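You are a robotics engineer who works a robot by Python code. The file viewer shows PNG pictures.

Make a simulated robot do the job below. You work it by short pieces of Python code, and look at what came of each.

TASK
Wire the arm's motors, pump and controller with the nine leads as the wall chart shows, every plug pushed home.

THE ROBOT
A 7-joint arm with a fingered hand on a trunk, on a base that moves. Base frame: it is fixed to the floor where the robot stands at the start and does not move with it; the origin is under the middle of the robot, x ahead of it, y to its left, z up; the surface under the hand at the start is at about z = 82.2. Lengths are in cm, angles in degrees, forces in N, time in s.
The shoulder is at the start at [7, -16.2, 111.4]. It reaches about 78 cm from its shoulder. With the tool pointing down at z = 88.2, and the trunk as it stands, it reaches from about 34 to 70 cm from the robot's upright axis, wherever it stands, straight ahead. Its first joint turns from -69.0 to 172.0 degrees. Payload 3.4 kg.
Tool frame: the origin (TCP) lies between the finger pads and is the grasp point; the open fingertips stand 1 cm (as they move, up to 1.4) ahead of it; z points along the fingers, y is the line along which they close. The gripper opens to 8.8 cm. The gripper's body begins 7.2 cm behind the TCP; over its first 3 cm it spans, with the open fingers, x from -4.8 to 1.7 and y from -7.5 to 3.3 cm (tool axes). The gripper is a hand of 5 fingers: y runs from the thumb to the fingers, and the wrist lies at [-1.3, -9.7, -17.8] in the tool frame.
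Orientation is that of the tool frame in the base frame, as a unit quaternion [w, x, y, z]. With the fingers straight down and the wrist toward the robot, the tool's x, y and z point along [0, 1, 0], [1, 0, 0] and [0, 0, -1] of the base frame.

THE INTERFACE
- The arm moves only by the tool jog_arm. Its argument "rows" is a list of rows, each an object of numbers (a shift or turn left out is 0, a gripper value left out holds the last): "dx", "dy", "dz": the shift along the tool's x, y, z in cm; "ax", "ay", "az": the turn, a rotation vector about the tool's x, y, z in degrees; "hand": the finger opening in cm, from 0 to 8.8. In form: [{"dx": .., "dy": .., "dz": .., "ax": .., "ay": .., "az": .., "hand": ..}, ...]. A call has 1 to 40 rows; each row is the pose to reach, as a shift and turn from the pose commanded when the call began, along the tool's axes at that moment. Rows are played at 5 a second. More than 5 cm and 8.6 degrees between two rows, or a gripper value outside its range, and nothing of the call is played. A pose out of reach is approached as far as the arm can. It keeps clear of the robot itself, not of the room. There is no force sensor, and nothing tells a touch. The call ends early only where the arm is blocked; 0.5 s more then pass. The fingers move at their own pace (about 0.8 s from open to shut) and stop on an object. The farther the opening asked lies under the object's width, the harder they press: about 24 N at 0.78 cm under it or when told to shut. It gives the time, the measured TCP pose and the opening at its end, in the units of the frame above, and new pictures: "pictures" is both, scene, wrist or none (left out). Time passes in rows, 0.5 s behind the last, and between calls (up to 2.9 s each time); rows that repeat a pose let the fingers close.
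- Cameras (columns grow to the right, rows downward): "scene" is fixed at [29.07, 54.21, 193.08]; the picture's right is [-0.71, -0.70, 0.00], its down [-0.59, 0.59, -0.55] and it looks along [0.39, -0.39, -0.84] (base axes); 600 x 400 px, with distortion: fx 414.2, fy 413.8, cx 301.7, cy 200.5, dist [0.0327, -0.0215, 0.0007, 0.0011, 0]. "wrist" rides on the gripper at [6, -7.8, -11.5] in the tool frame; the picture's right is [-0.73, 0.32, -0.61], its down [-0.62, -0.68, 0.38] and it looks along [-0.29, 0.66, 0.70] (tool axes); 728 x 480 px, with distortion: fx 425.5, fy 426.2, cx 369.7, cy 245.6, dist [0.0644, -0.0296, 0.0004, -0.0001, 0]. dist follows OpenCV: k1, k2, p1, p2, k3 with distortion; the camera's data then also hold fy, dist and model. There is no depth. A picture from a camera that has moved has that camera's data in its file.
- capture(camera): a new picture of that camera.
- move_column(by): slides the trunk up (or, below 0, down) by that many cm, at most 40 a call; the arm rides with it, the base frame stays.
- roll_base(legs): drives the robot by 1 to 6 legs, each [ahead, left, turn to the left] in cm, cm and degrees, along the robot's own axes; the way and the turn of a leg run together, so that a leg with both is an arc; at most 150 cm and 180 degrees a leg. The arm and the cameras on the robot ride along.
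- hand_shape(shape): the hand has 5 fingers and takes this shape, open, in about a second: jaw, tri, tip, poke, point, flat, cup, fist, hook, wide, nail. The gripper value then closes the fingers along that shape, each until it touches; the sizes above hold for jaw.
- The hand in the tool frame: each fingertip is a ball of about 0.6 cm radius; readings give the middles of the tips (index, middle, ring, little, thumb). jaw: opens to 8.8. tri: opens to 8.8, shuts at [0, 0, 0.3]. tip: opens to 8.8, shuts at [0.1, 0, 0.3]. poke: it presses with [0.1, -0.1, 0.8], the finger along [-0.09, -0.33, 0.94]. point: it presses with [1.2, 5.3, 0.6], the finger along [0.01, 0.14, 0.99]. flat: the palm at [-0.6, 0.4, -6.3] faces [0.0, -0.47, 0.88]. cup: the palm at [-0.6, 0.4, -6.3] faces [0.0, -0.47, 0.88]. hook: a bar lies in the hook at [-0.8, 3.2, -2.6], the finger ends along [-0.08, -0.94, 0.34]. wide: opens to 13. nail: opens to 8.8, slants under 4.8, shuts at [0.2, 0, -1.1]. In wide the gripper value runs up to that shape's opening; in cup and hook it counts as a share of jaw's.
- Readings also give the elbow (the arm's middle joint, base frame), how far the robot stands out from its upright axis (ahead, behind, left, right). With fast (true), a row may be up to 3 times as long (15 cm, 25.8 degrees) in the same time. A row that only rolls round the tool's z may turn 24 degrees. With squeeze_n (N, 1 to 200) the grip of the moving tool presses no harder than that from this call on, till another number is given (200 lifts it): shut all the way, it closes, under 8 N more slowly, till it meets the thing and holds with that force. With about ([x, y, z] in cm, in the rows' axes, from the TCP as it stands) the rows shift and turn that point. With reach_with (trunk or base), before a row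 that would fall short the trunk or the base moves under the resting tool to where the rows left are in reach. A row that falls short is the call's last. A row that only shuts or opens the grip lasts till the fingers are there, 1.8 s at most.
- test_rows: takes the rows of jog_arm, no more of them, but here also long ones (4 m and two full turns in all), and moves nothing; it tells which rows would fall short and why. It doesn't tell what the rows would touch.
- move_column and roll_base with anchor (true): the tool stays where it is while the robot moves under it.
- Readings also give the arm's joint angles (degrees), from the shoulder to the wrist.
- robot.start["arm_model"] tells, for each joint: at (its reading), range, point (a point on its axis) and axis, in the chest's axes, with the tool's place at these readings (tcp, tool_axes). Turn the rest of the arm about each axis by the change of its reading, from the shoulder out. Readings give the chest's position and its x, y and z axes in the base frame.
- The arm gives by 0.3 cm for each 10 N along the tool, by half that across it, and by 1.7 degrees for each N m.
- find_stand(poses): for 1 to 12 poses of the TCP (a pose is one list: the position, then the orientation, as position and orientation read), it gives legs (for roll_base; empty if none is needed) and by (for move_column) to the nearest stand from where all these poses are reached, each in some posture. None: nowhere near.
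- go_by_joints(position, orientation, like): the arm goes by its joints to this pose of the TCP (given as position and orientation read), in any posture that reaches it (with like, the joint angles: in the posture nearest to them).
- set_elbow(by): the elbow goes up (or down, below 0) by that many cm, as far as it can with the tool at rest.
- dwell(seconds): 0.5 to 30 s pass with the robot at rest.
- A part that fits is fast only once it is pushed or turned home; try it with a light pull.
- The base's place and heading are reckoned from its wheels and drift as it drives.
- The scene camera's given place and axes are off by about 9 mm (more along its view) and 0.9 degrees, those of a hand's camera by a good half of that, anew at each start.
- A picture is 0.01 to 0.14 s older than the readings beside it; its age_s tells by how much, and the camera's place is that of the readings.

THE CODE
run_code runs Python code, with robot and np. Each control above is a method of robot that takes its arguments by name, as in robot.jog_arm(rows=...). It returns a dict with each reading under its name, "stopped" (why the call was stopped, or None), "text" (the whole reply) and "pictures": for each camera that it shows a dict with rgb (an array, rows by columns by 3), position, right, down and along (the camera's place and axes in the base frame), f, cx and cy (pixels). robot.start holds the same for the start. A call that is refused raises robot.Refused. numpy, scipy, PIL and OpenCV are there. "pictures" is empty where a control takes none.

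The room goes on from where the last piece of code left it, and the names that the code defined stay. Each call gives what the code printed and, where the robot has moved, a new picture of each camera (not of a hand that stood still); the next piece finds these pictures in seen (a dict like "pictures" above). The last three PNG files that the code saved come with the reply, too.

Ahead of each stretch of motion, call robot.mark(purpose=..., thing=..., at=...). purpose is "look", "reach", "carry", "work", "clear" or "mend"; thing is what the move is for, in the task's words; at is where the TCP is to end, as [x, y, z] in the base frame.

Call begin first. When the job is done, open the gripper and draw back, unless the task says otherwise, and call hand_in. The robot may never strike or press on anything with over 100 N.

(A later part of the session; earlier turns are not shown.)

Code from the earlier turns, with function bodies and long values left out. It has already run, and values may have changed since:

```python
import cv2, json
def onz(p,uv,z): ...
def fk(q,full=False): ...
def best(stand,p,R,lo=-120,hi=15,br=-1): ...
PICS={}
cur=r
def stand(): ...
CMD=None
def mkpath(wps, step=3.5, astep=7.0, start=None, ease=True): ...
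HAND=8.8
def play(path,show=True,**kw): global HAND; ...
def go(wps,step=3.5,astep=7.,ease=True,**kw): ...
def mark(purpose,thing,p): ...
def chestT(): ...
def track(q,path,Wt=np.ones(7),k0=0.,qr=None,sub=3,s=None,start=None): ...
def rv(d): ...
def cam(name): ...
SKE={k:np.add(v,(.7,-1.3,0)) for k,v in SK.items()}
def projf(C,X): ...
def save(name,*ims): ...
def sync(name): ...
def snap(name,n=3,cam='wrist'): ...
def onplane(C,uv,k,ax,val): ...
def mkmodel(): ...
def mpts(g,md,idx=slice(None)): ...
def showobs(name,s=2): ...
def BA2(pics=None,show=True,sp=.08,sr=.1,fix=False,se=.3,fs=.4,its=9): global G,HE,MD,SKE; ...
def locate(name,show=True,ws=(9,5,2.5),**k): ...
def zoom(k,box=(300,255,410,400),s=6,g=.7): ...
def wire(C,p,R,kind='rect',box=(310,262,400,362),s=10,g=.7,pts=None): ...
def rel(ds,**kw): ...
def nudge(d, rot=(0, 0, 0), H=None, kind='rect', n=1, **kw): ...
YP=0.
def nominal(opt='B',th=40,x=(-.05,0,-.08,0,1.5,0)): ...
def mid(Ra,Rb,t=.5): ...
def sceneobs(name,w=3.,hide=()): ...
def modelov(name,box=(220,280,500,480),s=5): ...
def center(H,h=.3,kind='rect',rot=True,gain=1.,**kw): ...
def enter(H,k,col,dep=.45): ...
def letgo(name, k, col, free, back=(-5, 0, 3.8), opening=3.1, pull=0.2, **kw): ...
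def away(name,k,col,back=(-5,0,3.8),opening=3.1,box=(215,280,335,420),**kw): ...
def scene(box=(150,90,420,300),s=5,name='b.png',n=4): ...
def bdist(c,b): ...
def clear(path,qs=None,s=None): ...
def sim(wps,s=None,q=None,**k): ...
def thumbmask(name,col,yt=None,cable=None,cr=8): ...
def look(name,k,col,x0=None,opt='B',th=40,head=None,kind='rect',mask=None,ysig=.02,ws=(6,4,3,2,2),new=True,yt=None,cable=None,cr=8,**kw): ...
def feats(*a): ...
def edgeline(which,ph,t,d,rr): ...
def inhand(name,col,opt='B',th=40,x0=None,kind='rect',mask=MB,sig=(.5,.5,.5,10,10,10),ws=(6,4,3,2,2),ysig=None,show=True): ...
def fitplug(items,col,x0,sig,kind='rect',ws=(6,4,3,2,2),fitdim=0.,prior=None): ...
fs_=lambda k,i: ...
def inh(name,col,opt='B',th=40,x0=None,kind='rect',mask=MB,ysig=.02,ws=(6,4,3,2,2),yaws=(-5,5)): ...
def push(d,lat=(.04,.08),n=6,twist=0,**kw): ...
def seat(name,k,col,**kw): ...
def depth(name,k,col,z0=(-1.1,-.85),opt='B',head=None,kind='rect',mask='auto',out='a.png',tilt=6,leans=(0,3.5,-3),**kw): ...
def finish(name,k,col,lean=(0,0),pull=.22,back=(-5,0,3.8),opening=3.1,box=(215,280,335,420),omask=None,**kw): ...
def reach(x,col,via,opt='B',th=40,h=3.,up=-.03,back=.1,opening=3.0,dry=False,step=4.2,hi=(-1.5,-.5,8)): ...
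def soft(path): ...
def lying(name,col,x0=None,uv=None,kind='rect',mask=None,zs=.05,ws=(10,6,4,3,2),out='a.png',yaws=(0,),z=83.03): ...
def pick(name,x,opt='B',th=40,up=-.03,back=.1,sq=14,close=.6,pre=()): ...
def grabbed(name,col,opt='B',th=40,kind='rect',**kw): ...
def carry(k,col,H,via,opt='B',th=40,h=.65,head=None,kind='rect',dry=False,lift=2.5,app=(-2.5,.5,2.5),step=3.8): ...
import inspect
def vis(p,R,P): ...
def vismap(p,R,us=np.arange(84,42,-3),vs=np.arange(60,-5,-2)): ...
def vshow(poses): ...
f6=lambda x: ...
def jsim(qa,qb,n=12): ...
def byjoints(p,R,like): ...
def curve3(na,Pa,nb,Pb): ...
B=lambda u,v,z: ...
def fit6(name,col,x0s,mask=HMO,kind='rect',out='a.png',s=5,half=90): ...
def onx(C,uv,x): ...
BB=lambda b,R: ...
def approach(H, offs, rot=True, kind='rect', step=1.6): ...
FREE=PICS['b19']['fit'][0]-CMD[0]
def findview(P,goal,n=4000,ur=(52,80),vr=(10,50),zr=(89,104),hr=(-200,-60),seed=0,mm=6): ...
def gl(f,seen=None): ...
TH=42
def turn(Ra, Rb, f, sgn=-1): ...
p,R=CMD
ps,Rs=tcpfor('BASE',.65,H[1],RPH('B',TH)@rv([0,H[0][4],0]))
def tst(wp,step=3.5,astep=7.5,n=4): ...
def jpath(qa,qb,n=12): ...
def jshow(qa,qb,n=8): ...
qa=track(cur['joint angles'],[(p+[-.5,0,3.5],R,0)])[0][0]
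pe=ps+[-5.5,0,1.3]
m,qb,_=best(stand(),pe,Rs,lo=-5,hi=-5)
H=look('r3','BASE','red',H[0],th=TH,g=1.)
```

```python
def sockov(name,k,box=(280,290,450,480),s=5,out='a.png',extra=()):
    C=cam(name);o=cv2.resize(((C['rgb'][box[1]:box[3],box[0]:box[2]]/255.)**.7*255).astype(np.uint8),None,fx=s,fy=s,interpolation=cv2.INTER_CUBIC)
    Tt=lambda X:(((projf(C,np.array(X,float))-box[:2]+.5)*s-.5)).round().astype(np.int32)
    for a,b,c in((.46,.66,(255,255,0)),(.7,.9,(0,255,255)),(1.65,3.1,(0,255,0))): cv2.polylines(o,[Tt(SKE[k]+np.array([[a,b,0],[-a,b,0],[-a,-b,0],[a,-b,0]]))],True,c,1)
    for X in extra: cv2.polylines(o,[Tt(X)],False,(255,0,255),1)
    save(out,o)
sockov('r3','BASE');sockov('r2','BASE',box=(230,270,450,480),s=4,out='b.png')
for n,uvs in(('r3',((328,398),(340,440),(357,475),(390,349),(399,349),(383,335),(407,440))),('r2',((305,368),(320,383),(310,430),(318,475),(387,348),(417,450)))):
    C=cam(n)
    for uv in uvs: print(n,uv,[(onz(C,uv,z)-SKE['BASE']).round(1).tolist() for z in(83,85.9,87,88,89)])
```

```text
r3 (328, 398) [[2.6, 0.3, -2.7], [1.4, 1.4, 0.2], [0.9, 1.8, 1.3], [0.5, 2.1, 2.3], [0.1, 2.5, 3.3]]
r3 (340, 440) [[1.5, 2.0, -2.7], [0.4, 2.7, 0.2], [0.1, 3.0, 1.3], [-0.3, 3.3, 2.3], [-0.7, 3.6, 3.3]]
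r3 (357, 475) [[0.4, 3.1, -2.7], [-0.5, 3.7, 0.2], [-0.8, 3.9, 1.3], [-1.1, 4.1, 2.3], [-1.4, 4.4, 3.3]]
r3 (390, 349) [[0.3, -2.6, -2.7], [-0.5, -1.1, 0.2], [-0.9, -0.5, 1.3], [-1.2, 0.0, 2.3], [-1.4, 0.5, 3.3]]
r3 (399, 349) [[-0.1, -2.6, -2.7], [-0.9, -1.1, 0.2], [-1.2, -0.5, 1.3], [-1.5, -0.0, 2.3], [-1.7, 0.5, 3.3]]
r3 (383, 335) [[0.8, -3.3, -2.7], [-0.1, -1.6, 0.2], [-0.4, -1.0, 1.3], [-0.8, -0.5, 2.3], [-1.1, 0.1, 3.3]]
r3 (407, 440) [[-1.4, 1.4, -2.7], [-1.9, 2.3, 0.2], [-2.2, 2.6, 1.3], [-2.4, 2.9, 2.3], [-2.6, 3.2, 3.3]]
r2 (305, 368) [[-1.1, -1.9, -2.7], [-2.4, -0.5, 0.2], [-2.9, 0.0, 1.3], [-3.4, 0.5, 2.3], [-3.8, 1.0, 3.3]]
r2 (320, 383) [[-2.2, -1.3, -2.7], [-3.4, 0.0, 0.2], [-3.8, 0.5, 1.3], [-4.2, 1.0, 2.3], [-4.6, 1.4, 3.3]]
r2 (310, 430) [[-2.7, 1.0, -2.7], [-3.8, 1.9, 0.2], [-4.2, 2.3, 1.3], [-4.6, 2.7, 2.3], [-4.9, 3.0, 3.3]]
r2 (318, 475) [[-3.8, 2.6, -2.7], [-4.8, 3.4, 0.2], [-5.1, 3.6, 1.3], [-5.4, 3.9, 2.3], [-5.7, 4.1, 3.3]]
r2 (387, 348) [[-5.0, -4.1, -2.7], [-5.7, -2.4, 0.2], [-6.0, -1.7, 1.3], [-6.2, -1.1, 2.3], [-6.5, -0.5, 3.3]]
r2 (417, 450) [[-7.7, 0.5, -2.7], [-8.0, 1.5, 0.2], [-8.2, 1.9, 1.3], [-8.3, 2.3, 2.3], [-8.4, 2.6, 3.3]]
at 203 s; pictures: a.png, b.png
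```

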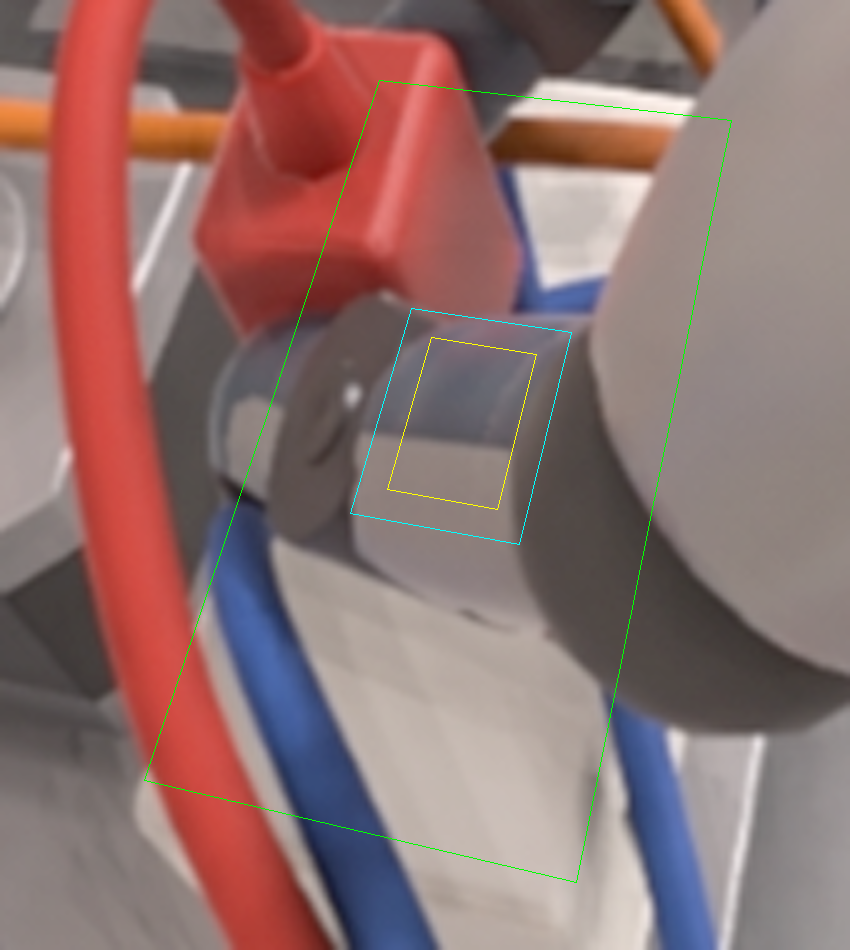

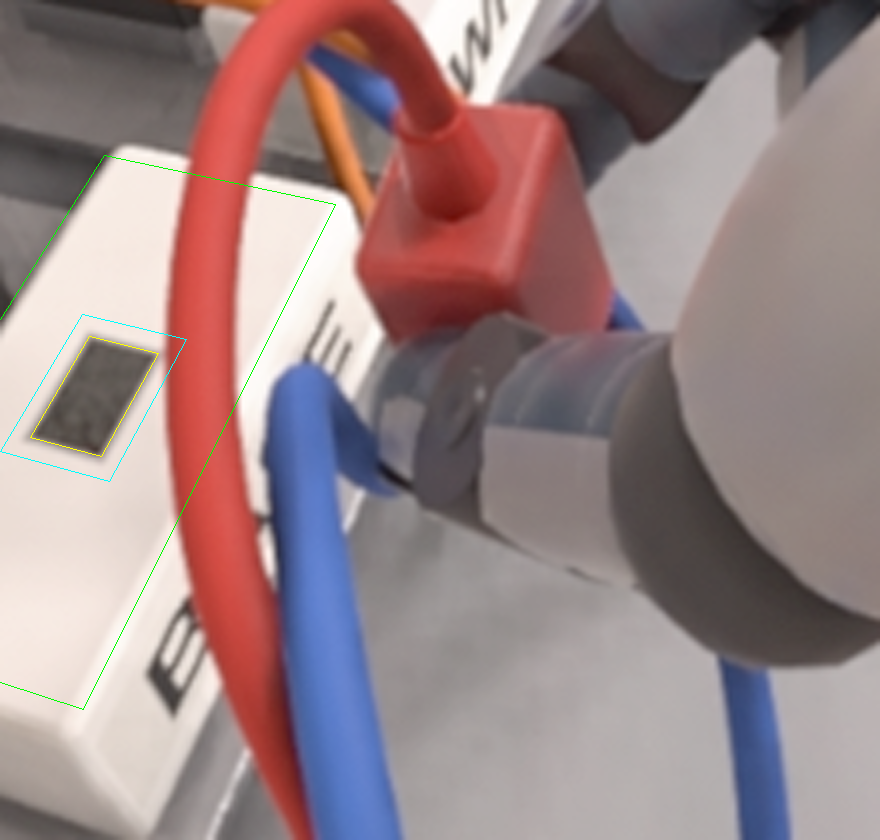

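```python
sync('r3');p,R=CMD
for d,pt in(((0,0,4),0),((-1,1,8),8),((-2,2,11),15),((-2,2,11),25),((0,2,11),20),((2,2,11),15)):
    print(d,pt,best(stand(),p+d,rv([0,-pt,0])@R,lo=-40,hi=5))
```

```text
(0, 0, 4) 0 (np.float64(15.371137414093894), array([ -3.54,  -5.13,  22.44, 106.46, -47.85, -65.63, 123.03]), np.float64(5.0))
(-1, 1, 8) 8 (np.float64(12.567834599556676), array([ -8.4 ,  -2.37,  15.62, 114.23, -50.51, -68.43, 131.17]), np.float64(0.0))
(-2, 2, 11) 15 (np.float64(13.05385445358543), array([-11.29,  -2.42,  11.95, 119.11, -55.41, -67.95, 137.15]), np.float64(0.0))
(-2, 2, 11) 25 (np.float64(18.856768877727973), array([-13.87,  -2.78,  11.12, 114.8 , -65.45, -59.77, 153.14]), np.float64(0.0))
(0, 2, 11) 20 (np.float64(18.362684845517542), array([ -9.17,  -2.13,  12.98, 113.99, -59.14, -62.64, 143.61]), np.float64(0.0))
(2, 2, 11) 15 (np.float64(18.235812395026883), array([ -3.11,  -4.76,  17.83, 112.29, -55.07, -62.7 , 132.51]), np.float64(5.0))
at 203 s; pictures: none, as the robot has not moved
```

```python
Rup=rv([0,-20,0])@R;wp=[(p+[0,0,2.5],R),(p+[-.8,1,6.5],rv([0,-9,0])@R),(p+[-1.5,2,11],Rup)]
tst(wp+[(p+[0,0,5],rv([0,-6,0])@R),(p,R)],3,7,n=0)
mark('mend','red lead plug',wp[-1][0]);go(wp,3,7);snap('r4')
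```

```text
sim: 9 rows worst 0.0 0.0 min margin 3.6 max step 6.0 end [ -8.  15.   1.  98. -40. -77. 148.] -25
clear: {}
every row is in reach
  best margins [18, 16, 16, 17, 18]
t 205.3 p [ 78.67  30.59 100.3 ] w 1.06 q [-12.1, -0.2, 9.6, 116.3, -59.5, -66.3, 145.9] stop None
  err [-0.02 -0.07 -0.  ] [-0.1   0.39 -0.05]
at 206 s; pictures: scene, wrist
```

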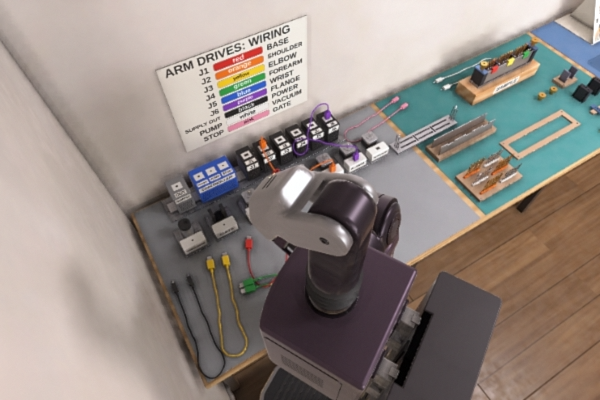

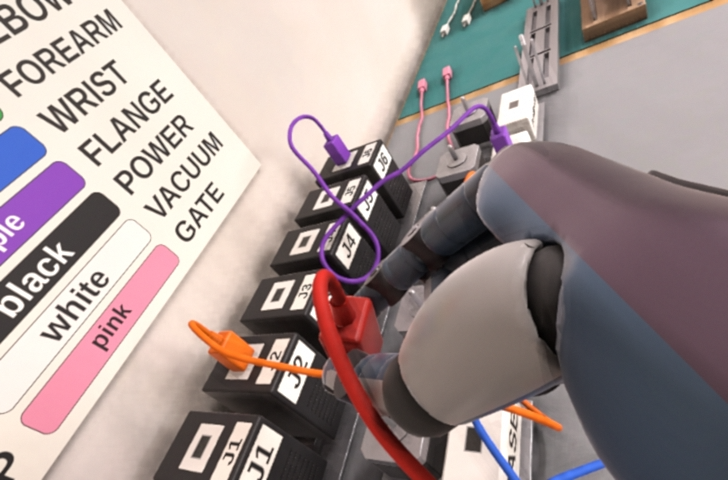

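```python
locate('r4');sockov('r4','BASE',box=(400,370,640,480),s=5);im=scene((210,150,330,330),6,'b.png')
C=cam('r4')
for uv in((477,423),(495,450),(517,477),(553,479),(603,465),(520,410),(560,428)): print(uv,[(onz(C,uv,z)-SKE['BASE']).round(1).tolist() for z in(82.6,84,85.9,87,88,89)])
```

```text
r4 383 med 0.20 [ 0.07 -0.01 -0.09 -0.01  0.05  0.03] +- [0.02 0.02 0.03]
(477, 423) [[1.2, -2.1, -3.1], [0.6, -1.6, -1.7], [-0.2, -0.8, 0.2], [-0.7, -0.4, 1.3], [-1.1, 0.0, 2.3], [-1.5, 0.4, 3.3]]
(495, 450) [[-0.2, -0.6, -3.1], [-0.7, -0.1, -1.7], [-1.4, 0.6, 0.2], [-1.8, 1.0, 1.3], [-2.2, 1.3, 2.3], [-2.5, 1.6, 3.3]]
(517, 477) [[-1.5, 0.8, -3.1], [-2.0, 1.2, -1.7], [-2.6, 1.8, 0.2], [-2.9, 2.1, 1.3], [-3.3, 2.4, 2.3], [-3.6, 2.7, 3.3]]
(553, 479) [[-3.5, 0.7, -3.1], [-3.9, 1.1, -1.7], [-4.3, 1.6, 0.2], [-4.6, 2.0, 1.3], [-4.9, 2.3, 2.3], [-5.1, 2.6, 3.3]]
(603, 465) [[-6.1, -0.4, -3.1], [-6.3, 0.1, -1.7], [-6.6, 0.7, 0.2], [-6.8, 1.1, 1.3], [-6.9, 1.5, 2.3], [-7.1, 1.8, 3.3]]
(520, 410) [[-1.6, -3.2, -3.1], [-2.0, -2.5, -1.7], [-2.7, -1.7, 0.2], [-3.0, -1.2, 1.3], [-3.3, -0.8, 2.3], [-3.6, -0.3, 3.3]]
(560, 428) [[-4.0, -2.2, -3.1], [-4.3, -1.6, -1.7], [-4.7, -0.9, 0.2], [-5.0, -0.4, 1.3], [-5.2, -0.0, 2.3], [-5.5, 0.4, 3.3]]
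at 209 s; pictures: a.png, b.png
```

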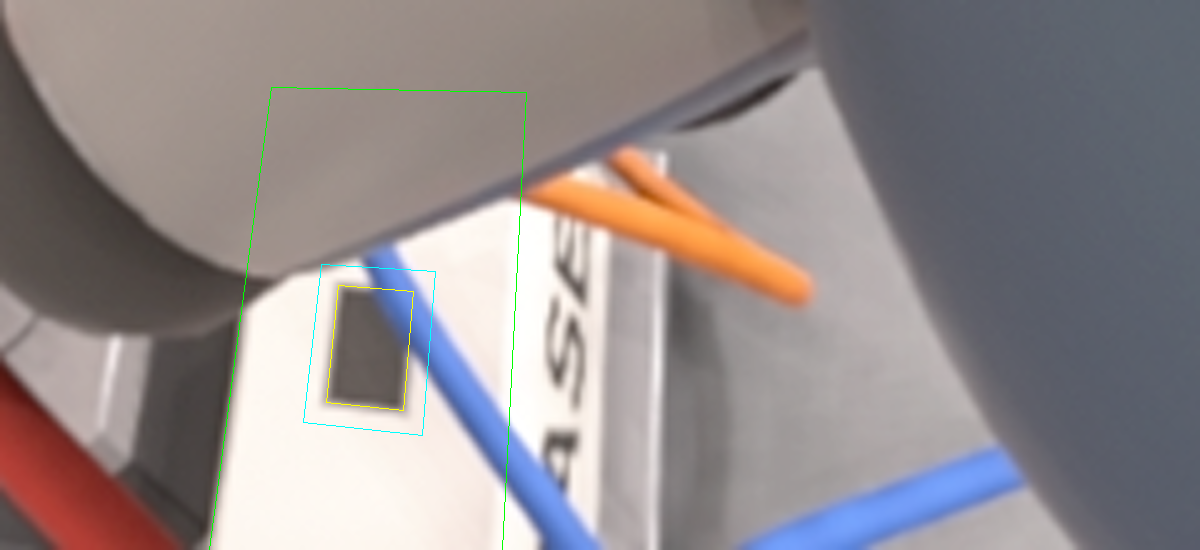

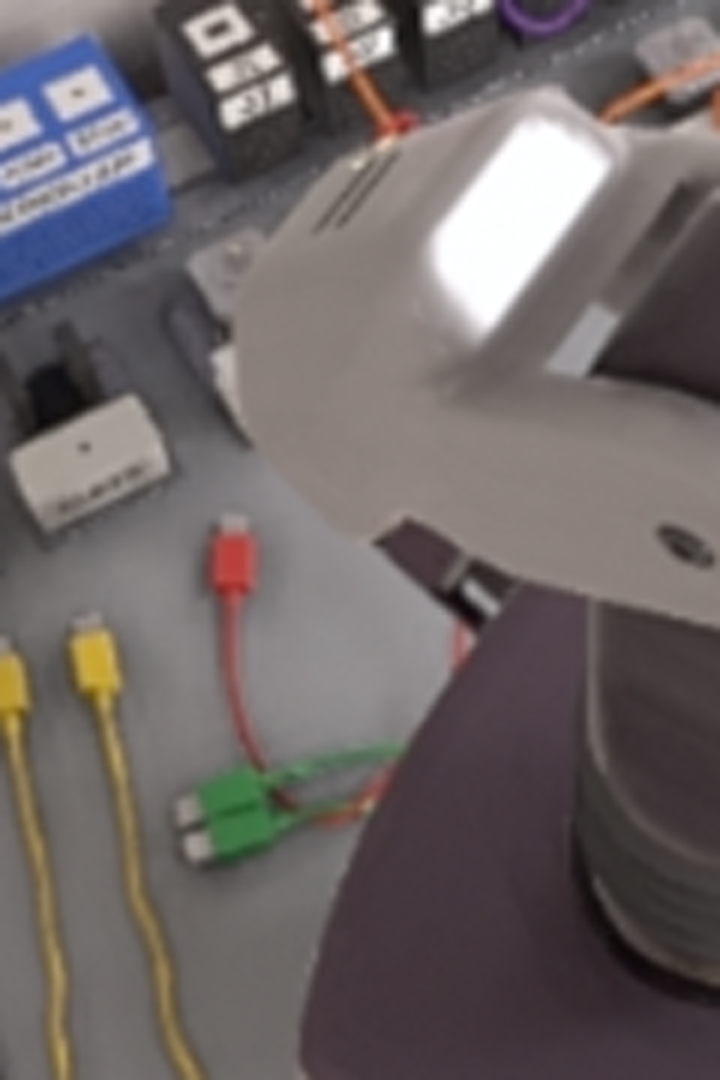

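```python
p3,R3=PICS['r3']['cmd'];R3=rv([0,-2,-1.7])@R3;tp=H[1]+H[2][:,0]*2.5;t3=PICS['r3']['fit'][0]+PICS['r3']['fit'][1]@tp-H[3]-FREE*0
TP=lambda o,R=R3:(SKE['BASE']+np.array(o,float)-R@tp,R)
sync('r4');mark('carry','red lead plug to BASE',TP((0,0,.4))[0])
play(soft(mkpath([TP((.6,.9,6.5),rv([0,-8,0])@R3),TP((.9,.5,3.2))],2.5,6)));H=look('r5','BASE','red',H[0],th=TH,g=1.);sockov('r5','BASE',box=(300,330,500,480),s=5,out='b.png')
```

```text
t 211.2 p [80.83 29.11 92.15] w 1.05 q [-4.4, 2.1, 13.3, 101.2, -49.4, -71.3, 136.9] stop None
  err [-0.2   0.05  0.15] [-0.12 -0.37 -0.12]
  r5 399 med 0.16 [ 0.11  0.06 -0.01  0.02 -0.01  0.  ] +- [0.02 0.01 0.02]
r5 inhand [ 0.47 -0.02 -0.2  -3.2   1.06  5.79] (104, 0.547) starts [(5.9, 104, 0.56), (5.8, 104, 0.547), (7.0, 103, 0.546)]
  tip-socket [1.1  0.49 3.36] tilt [-1.89 -5.49 -1.39]
  yt 353 tcp-cmd [-0.09  0.08  0.12] fingers [ 0.6  -0.39  6.39] [0.61 2.06 6.26] chest [0.0003, -0.0013]
at 212 s; pictures: scene, wrist, a.png, b.png
```

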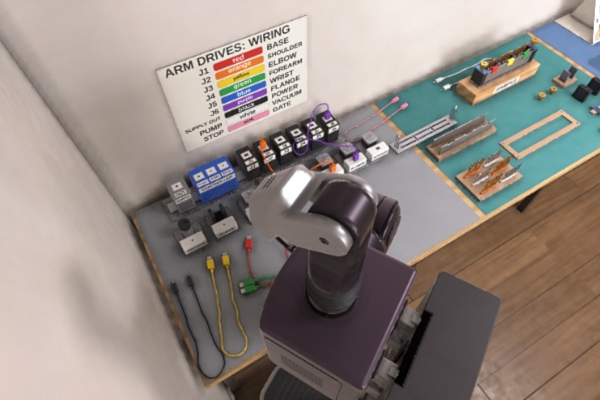

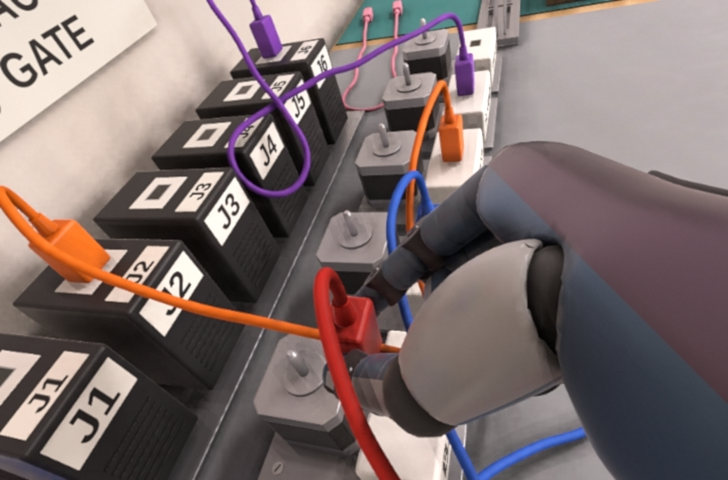

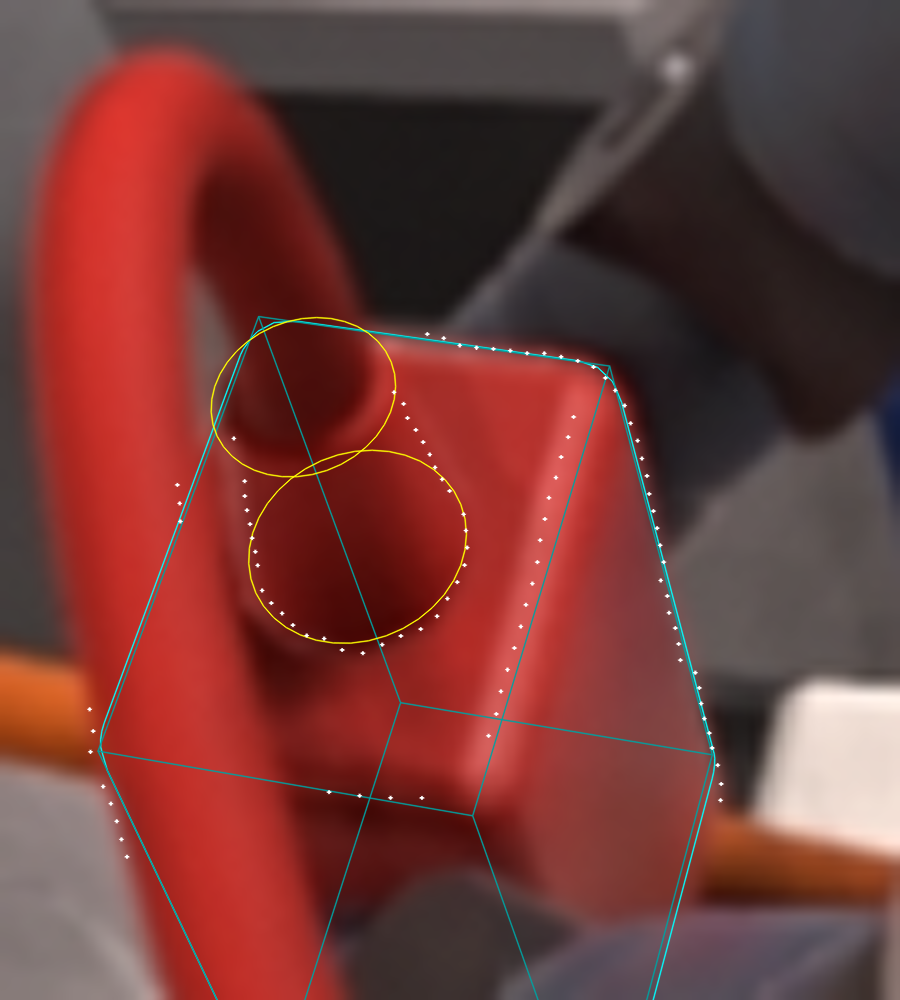

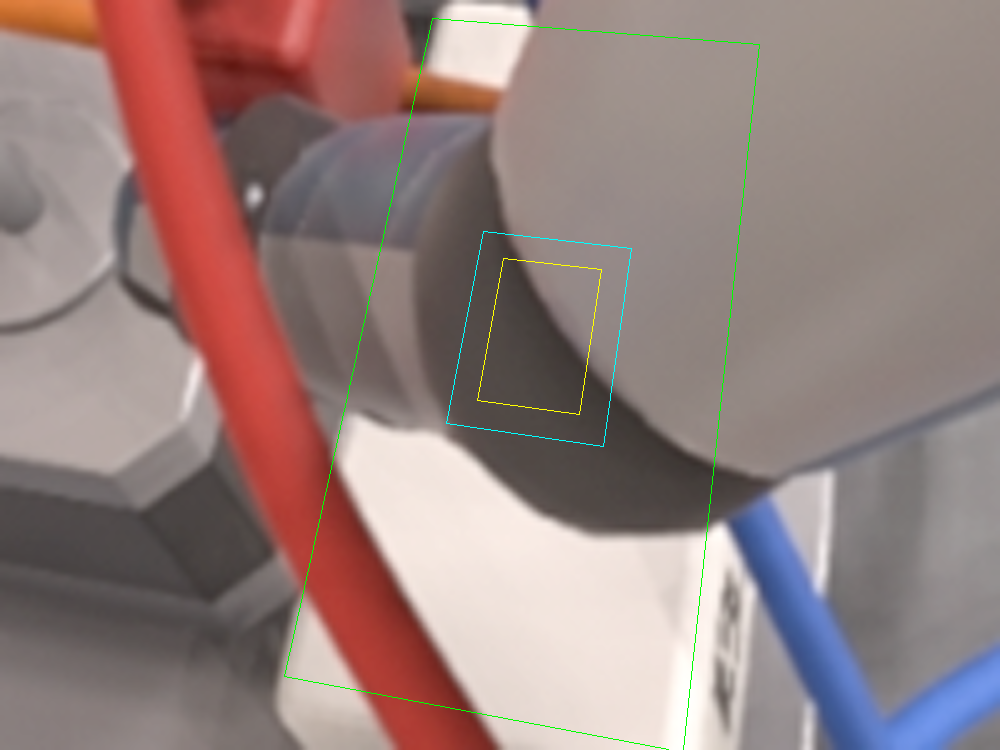

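```python
C=cam('r5');print([(onz(C,uv,z)-SKE['BASE']).round(1).tolist() for uv in((450,433),(470,474)) for z in(84,85,85.9,87)])
Pb=[(393,240),(396,275),(402,302),(409,325),(420,357),(433,392),(450,433),(470,474)]
def curve3(na,Pa,nb,Pb,org=np.zeros(3)):
    Ca,Cb=cam(na),cam(nb);Pb=np.array(Pb,float);t=np.linspace(0,len(Pb)-1,400);Bq=np.stack([np.interp(t,np.arange(len(Pb)),Pb[:,i]) for i in(0,1)],1)
    for a in Pa:
        zs=np.arange(82.3,97,.1);X=np.array([onz(Ca,a,z) for z in zs[[0,-1]]]);X=X[0]+np.outer((zs-zs[0])/(zs[-1]-zs[0]),X[1]-X[0]);uv=projf(Cb,X)
        d=np.linalg.norm(uv[:,None]-Bq[None],axis=2).min(1);i=d.argmin();print(a,(X[i]-org).round(1),round(d[i],1),'d at 85.9/87/88',d[[36,47,57]].round(1))
curve3('r4',[(477,423),(486,436),(495,450),(507,463),(517,477)],'r5',Pb,SKE['BASE'])
CBr=[(323,280),(324,310),(329,340),(339,370),(352,400)]
H=look('r5','BASE','red',H[0],th=TH,g=1.,new=False,cable=CBr,cr=11)
```

```text
[[-1.8, 0.7, -1.7], [-1.9, 1.1, -0.7], [-2.0, 1.4, 0.2], [-2.2, 1.8, 1.3], [-2.7, 2.2, -1.7], [-2.8, 2.5, -0.7], [-2.9, 2.7, 0.2], [-3.0, 3.0, 1.3]]
(477, 423) [-1.3  0.2  2.7] 0.3 d at 85.9/87/88 [12.3  7.4  2.4]
(486, 436) [-1.4  0.5  1.8] 0.3 d at 85.9/87/88 [7.8 2.7 2.6]
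(495, 450) [-1.7  0.9  1.1] 0.2 d at 85.9/87/88 [4.5 0.9 6.4]
(507, 463) [-1.9  1.  -0.4] 0.0 d at 85.9/87/88 [ 2.8  8.5 14.4]
(517, 477) [-2.1  1.4 -1.2] 0.4 d at 85.9/87/88 [ 6.3 12.1 18.1]
r5 inhand [ 0.52 -0.01 -0.2  -4.75  0.2   5.21] (81, 0.337) starts [(5.4, 80, 0.331), (5.2, 81, 0.337), (5.5, 80, 0.339)]
  tip-socket [1.07 0.51 3.31] tilt [-1.32 -4.72  0.21]
  yt 353 tcp-cmd [-0.09  0.08  0.12] fingers [ 0.6  -0.39  6.39] [0.61 2.06 6.26] chest [0.0003, -0.0013]
at 212 s; pictures: a.png
```

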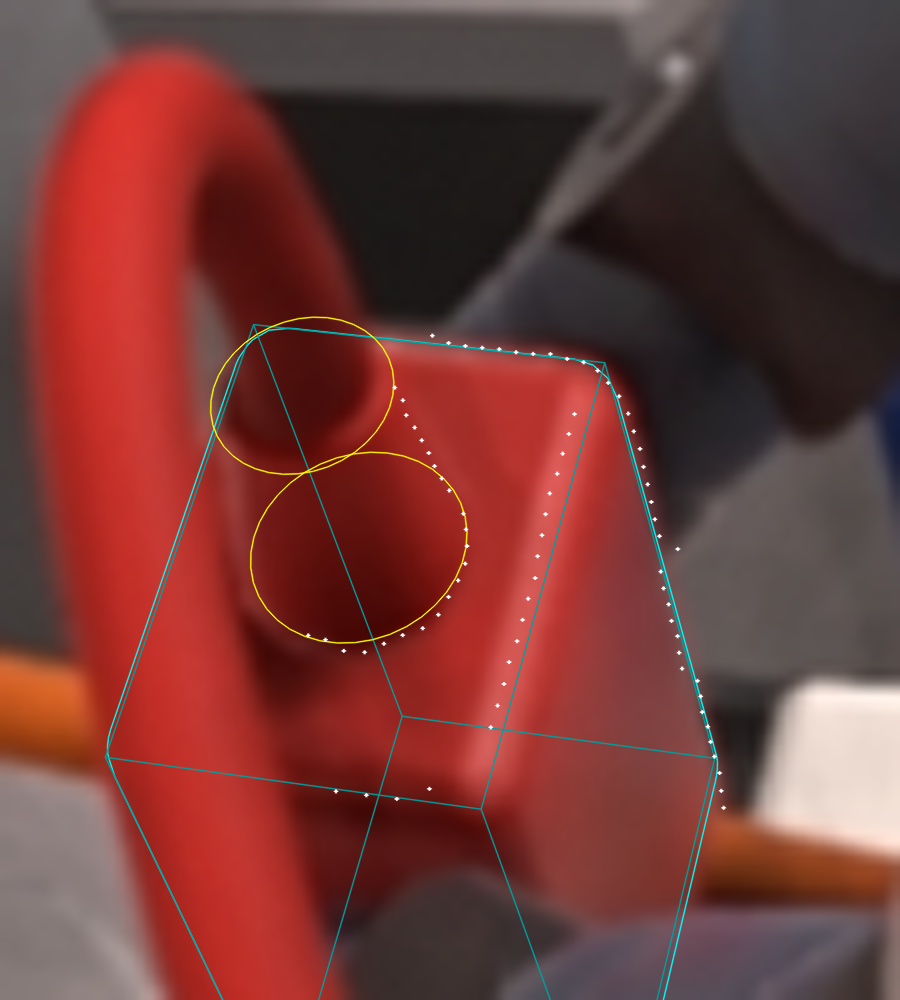

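```python
approach(H,[(.7,.4,1.5),(.25,.15,.45)]);H=look('r6','BASE','red',H[0],th=TH,g=1.,cable=CBr,cr=11);sockov('r6','BASE',out='b.png')
```

```text
t 213.1 p [80.45 28.76 89.24] w 1.05 q [-3.8, 2.2, 14.6, 97.1, -46.5, -70.7, 135.5] stop None
  err [-0.03  0.13  0.06] [-0.17 -0.35  0.02]
  r6 319 med 0.15 [ 0.06 -0.02 -0.03 -0.02 -0.    0.02] +- [0.02 0.01 0.02]
r6 inhand [ 0.55 -0.01 -0.19 -5.32 -0.38  3.85] (82, 0.341) starts [(4.2, 82, 0.351), (3.8, 82, 0.341), (4.4, 82, 0.373)]
  tip-socket [0.31 0.23 0.36] tilt [1.25 0.43 0.79]
  yt 354 tcp-cmd [-0.    0.09  0.06] fingers [ 0.12 -0.8   3.47] [0.12 1.65 3.4 ] chest [0.0004, -0.0013]
at 213 s; pictures: scene, wrist, a.png, b.png
```

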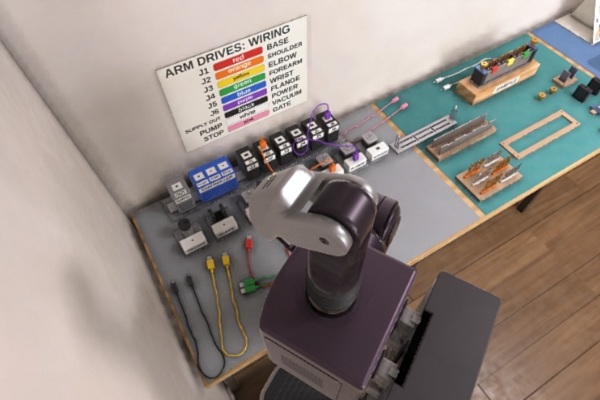

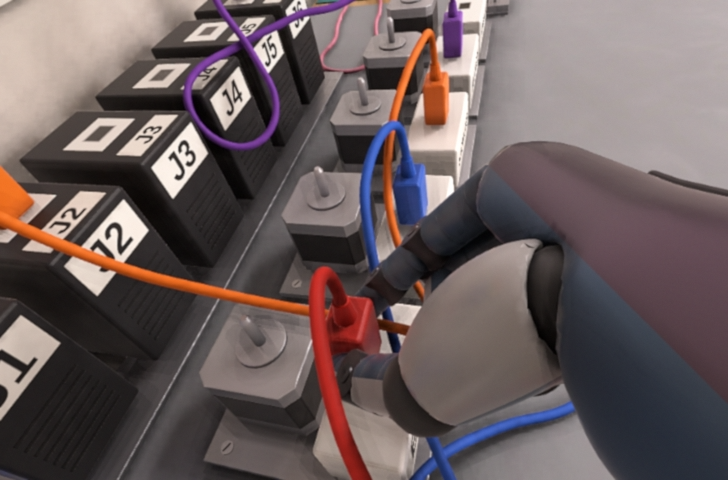

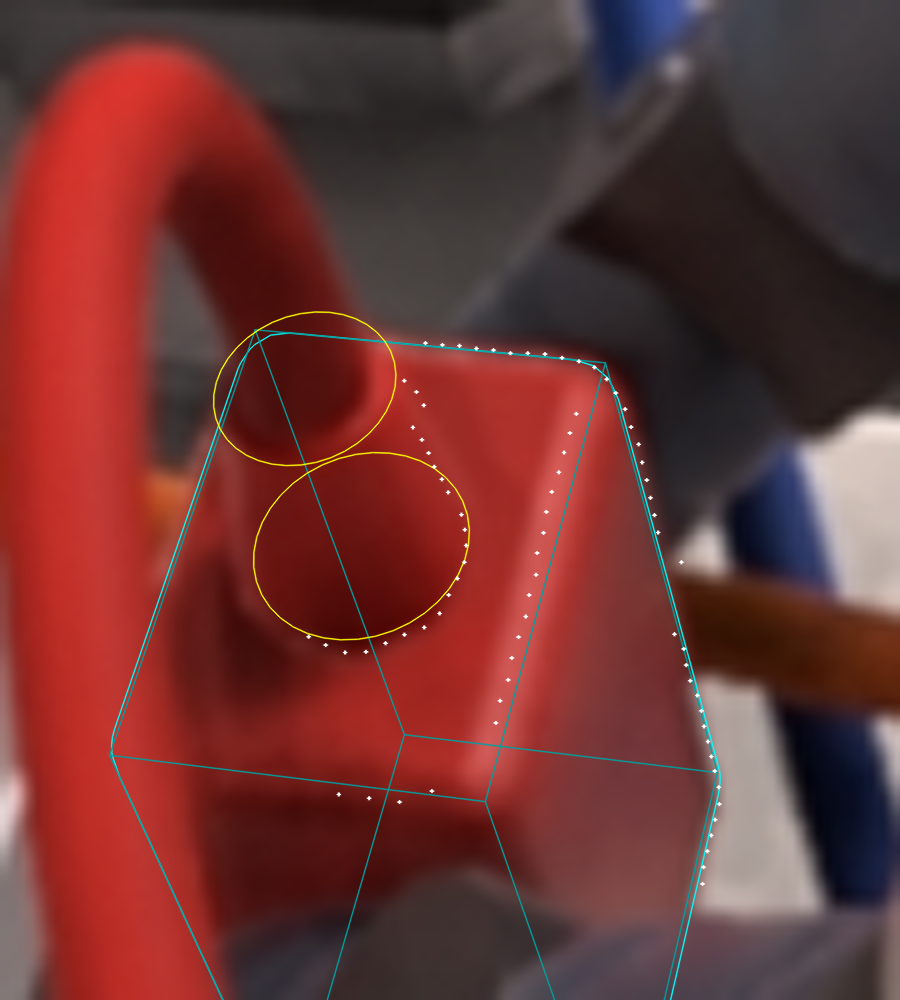

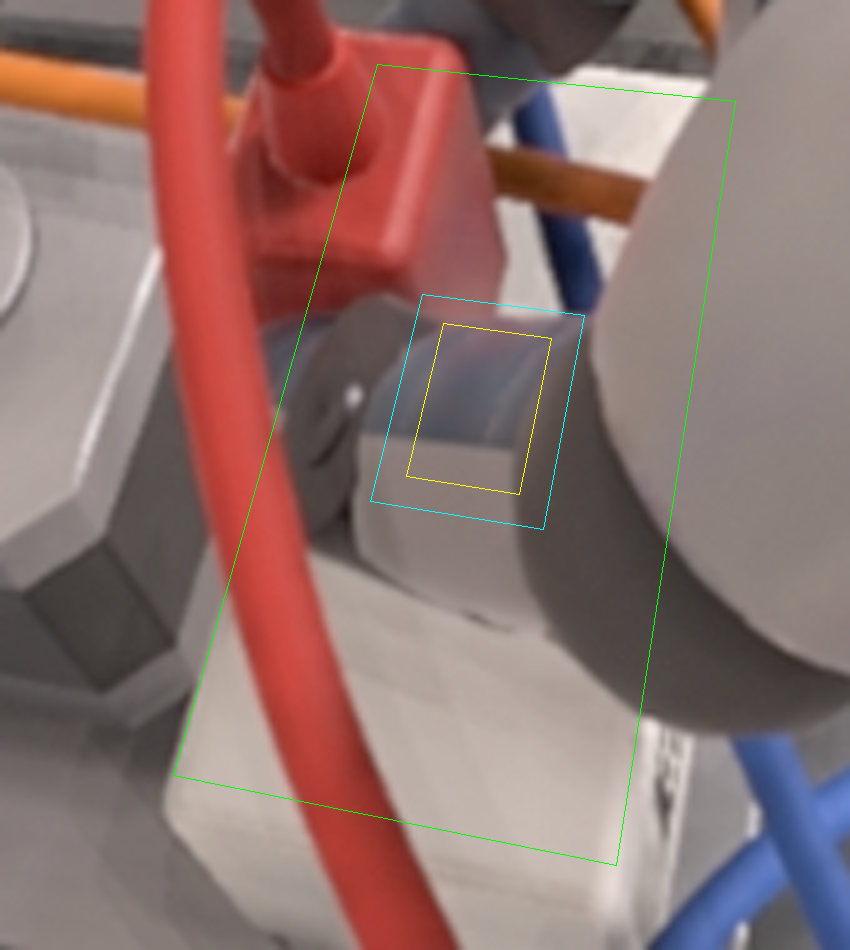

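```python
t=H[3];rel([np.array(o)-t for o in((-.2,-.2,.22),(-.75,-.6,.2),(-.75,-.6,.2),(-.3,-.25,.3),(-.02,-.02,.35))])
H=look('r7','BASE','red',H[0],th=TH,g=1.,cable=CBr,cr=11);sockov('r7','BASE',out='b.png')
```

```text
t 214.5 p [79.99 28.45 89.22] w 1.05 q [-4.7, 2.6, 14.4, 97.9, -46.0, -70.9, 135.7] stop None
  err [-0.16  0.06  0.05] [-0.23 -0.34 -0.13]
  r7 337 med 0.14 [ 0.08 -0.07  0.01  0.08 -0.02  0.04] +- [0.02 0.01 0.02]
r7 inhand [ 0.57 -0.01 -0.19 -5.36 -0.42  3.06] (82, 0.282) starts [(3.2, 82, 0.29), (3.1, 82, 0.282), (3.6, 82, 0.319)]
  tip-socket [-0.1  -0.13  0.3 ] tilt [2.02 0.39 0.78]
  yt 353 tcp-cmd [-0.09 -0.05  0.03] fingers [-0.3  -1.19  3.43] [-0.3   1.27  3.36] chest [0.0004, -0.0014]
at 215 s; pictures: scene, wrist, a.png, b.png
```

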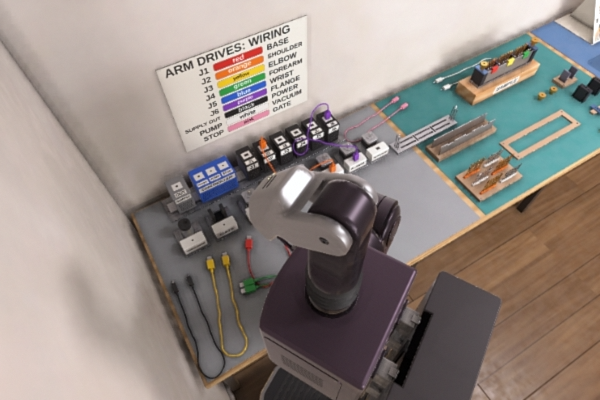

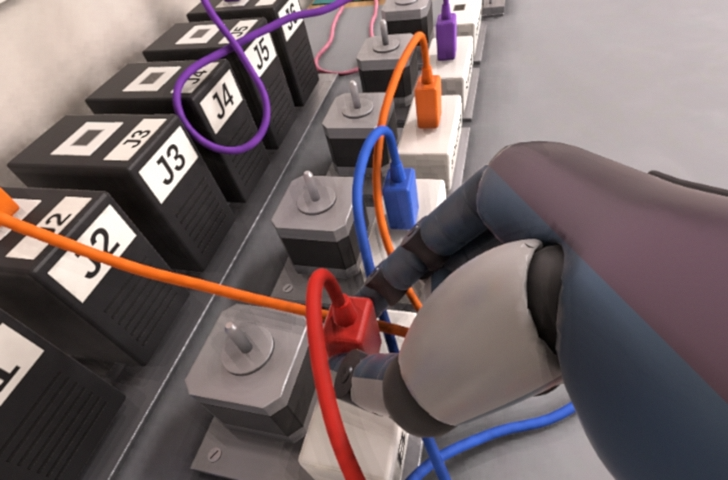

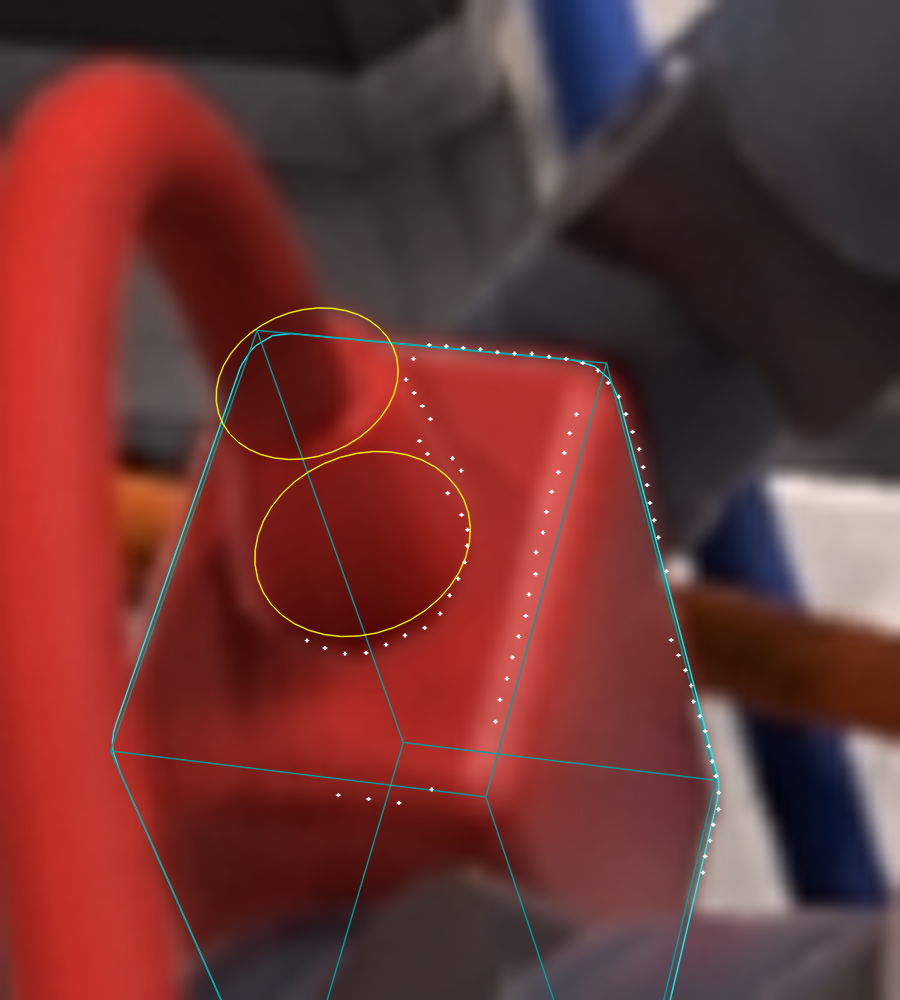

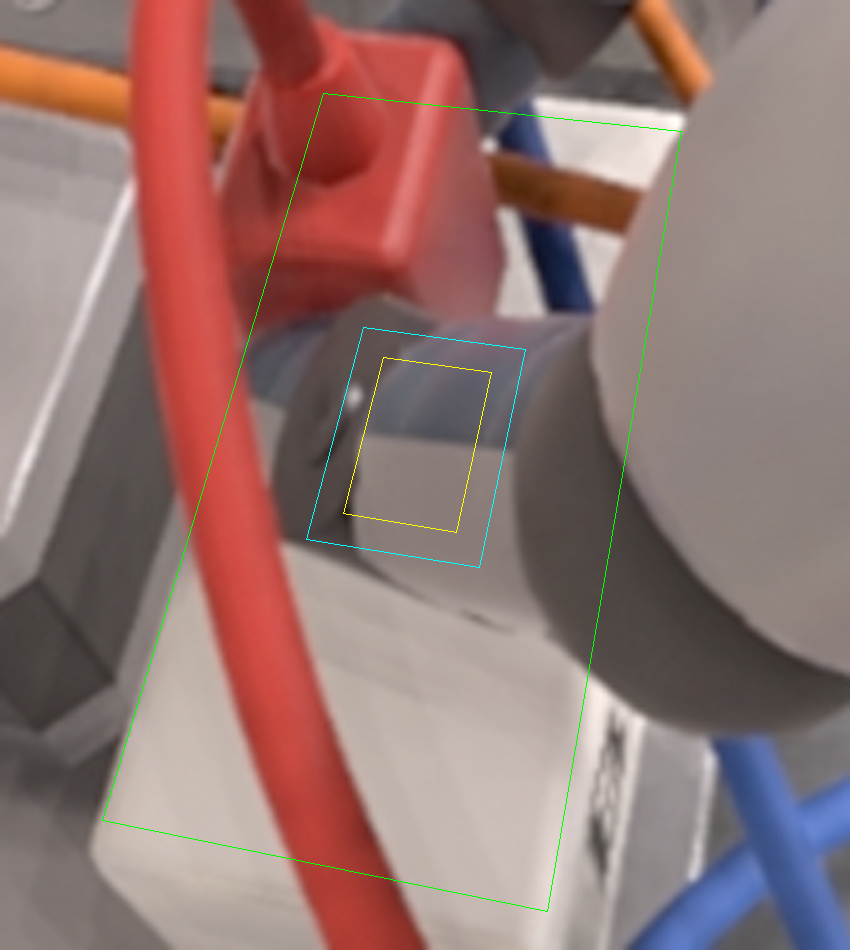

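```python
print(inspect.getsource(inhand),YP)
for n in('r3','r6','r7'):
  for ys in(.02,.08,.3):
    Hh=look(n,'BASE','red',H[0],th=TH,g=1.,new=False,cable=CBr if n!='r3' else None,cr=11,ysig=ys);print('   y',Hh[1][1].round(3))
print([(n,PICS[n]['tips'][0][1],PICS[n]['tips'][4][1]) for n in('o2a','o2d','b14','b15','r2','r3','r5','r6','r7')])
```

```text
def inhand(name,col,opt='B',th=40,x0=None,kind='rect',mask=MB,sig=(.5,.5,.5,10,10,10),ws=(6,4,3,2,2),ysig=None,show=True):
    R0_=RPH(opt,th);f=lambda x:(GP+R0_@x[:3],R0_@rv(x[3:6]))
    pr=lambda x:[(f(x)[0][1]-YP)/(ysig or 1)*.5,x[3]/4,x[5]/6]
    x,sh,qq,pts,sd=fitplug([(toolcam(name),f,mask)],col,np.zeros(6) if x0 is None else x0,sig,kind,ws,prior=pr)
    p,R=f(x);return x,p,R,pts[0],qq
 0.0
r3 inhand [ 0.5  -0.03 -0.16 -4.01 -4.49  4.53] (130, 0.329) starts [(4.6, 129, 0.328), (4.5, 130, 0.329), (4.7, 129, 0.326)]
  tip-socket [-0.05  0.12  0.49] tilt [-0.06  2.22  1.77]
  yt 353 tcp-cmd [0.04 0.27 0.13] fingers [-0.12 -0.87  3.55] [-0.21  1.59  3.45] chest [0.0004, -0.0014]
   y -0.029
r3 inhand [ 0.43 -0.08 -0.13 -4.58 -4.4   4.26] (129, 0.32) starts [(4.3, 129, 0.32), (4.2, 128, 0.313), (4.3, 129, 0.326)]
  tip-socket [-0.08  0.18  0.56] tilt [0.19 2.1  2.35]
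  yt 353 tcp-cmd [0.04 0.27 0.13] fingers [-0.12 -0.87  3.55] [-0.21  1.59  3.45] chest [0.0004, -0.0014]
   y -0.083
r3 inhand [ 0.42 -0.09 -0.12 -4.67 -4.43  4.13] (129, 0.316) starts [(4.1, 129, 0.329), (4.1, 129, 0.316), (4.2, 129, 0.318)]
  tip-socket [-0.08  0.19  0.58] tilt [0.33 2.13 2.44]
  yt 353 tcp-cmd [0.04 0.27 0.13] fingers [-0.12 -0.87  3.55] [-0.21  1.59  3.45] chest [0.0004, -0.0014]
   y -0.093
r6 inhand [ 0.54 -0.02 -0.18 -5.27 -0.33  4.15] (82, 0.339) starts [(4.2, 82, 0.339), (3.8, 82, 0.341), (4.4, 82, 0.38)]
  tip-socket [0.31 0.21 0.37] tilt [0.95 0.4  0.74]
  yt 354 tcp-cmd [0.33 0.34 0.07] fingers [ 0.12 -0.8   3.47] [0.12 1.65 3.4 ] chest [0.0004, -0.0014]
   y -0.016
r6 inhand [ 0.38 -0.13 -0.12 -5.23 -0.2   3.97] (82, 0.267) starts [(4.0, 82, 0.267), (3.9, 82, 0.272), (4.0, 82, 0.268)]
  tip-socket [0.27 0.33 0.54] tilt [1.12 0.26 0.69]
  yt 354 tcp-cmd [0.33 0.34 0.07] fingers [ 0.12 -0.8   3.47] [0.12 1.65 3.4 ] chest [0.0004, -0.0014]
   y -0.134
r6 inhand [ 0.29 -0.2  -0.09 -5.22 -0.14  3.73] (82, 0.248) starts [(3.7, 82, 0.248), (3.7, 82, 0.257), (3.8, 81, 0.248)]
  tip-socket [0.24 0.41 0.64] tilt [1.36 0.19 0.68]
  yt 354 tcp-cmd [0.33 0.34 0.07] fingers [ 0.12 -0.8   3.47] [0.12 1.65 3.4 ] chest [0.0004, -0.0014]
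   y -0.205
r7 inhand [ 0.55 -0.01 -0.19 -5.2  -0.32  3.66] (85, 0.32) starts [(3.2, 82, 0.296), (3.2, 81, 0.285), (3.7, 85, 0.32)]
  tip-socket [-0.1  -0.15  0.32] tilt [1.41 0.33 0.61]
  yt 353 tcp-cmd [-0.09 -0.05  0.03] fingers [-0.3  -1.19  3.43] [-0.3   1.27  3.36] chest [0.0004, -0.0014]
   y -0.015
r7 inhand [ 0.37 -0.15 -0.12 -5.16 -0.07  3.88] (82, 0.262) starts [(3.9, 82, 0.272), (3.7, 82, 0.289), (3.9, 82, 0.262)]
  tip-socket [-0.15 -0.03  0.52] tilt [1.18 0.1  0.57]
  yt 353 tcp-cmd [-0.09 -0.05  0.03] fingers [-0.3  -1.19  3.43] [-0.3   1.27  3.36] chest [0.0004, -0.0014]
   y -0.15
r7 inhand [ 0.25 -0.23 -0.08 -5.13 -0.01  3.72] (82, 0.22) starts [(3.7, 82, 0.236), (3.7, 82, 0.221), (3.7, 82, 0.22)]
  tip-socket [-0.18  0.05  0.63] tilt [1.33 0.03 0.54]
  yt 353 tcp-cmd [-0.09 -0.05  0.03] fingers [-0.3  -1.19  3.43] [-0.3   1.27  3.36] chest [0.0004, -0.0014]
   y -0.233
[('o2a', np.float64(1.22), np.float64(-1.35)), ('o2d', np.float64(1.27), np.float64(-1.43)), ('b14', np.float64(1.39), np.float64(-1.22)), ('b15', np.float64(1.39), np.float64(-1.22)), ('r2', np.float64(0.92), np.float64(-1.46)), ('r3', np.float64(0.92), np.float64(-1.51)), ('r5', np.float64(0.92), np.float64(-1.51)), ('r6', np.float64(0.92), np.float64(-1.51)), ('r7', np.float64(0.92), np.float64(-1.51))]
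at 215 s; pictures: a.png
```

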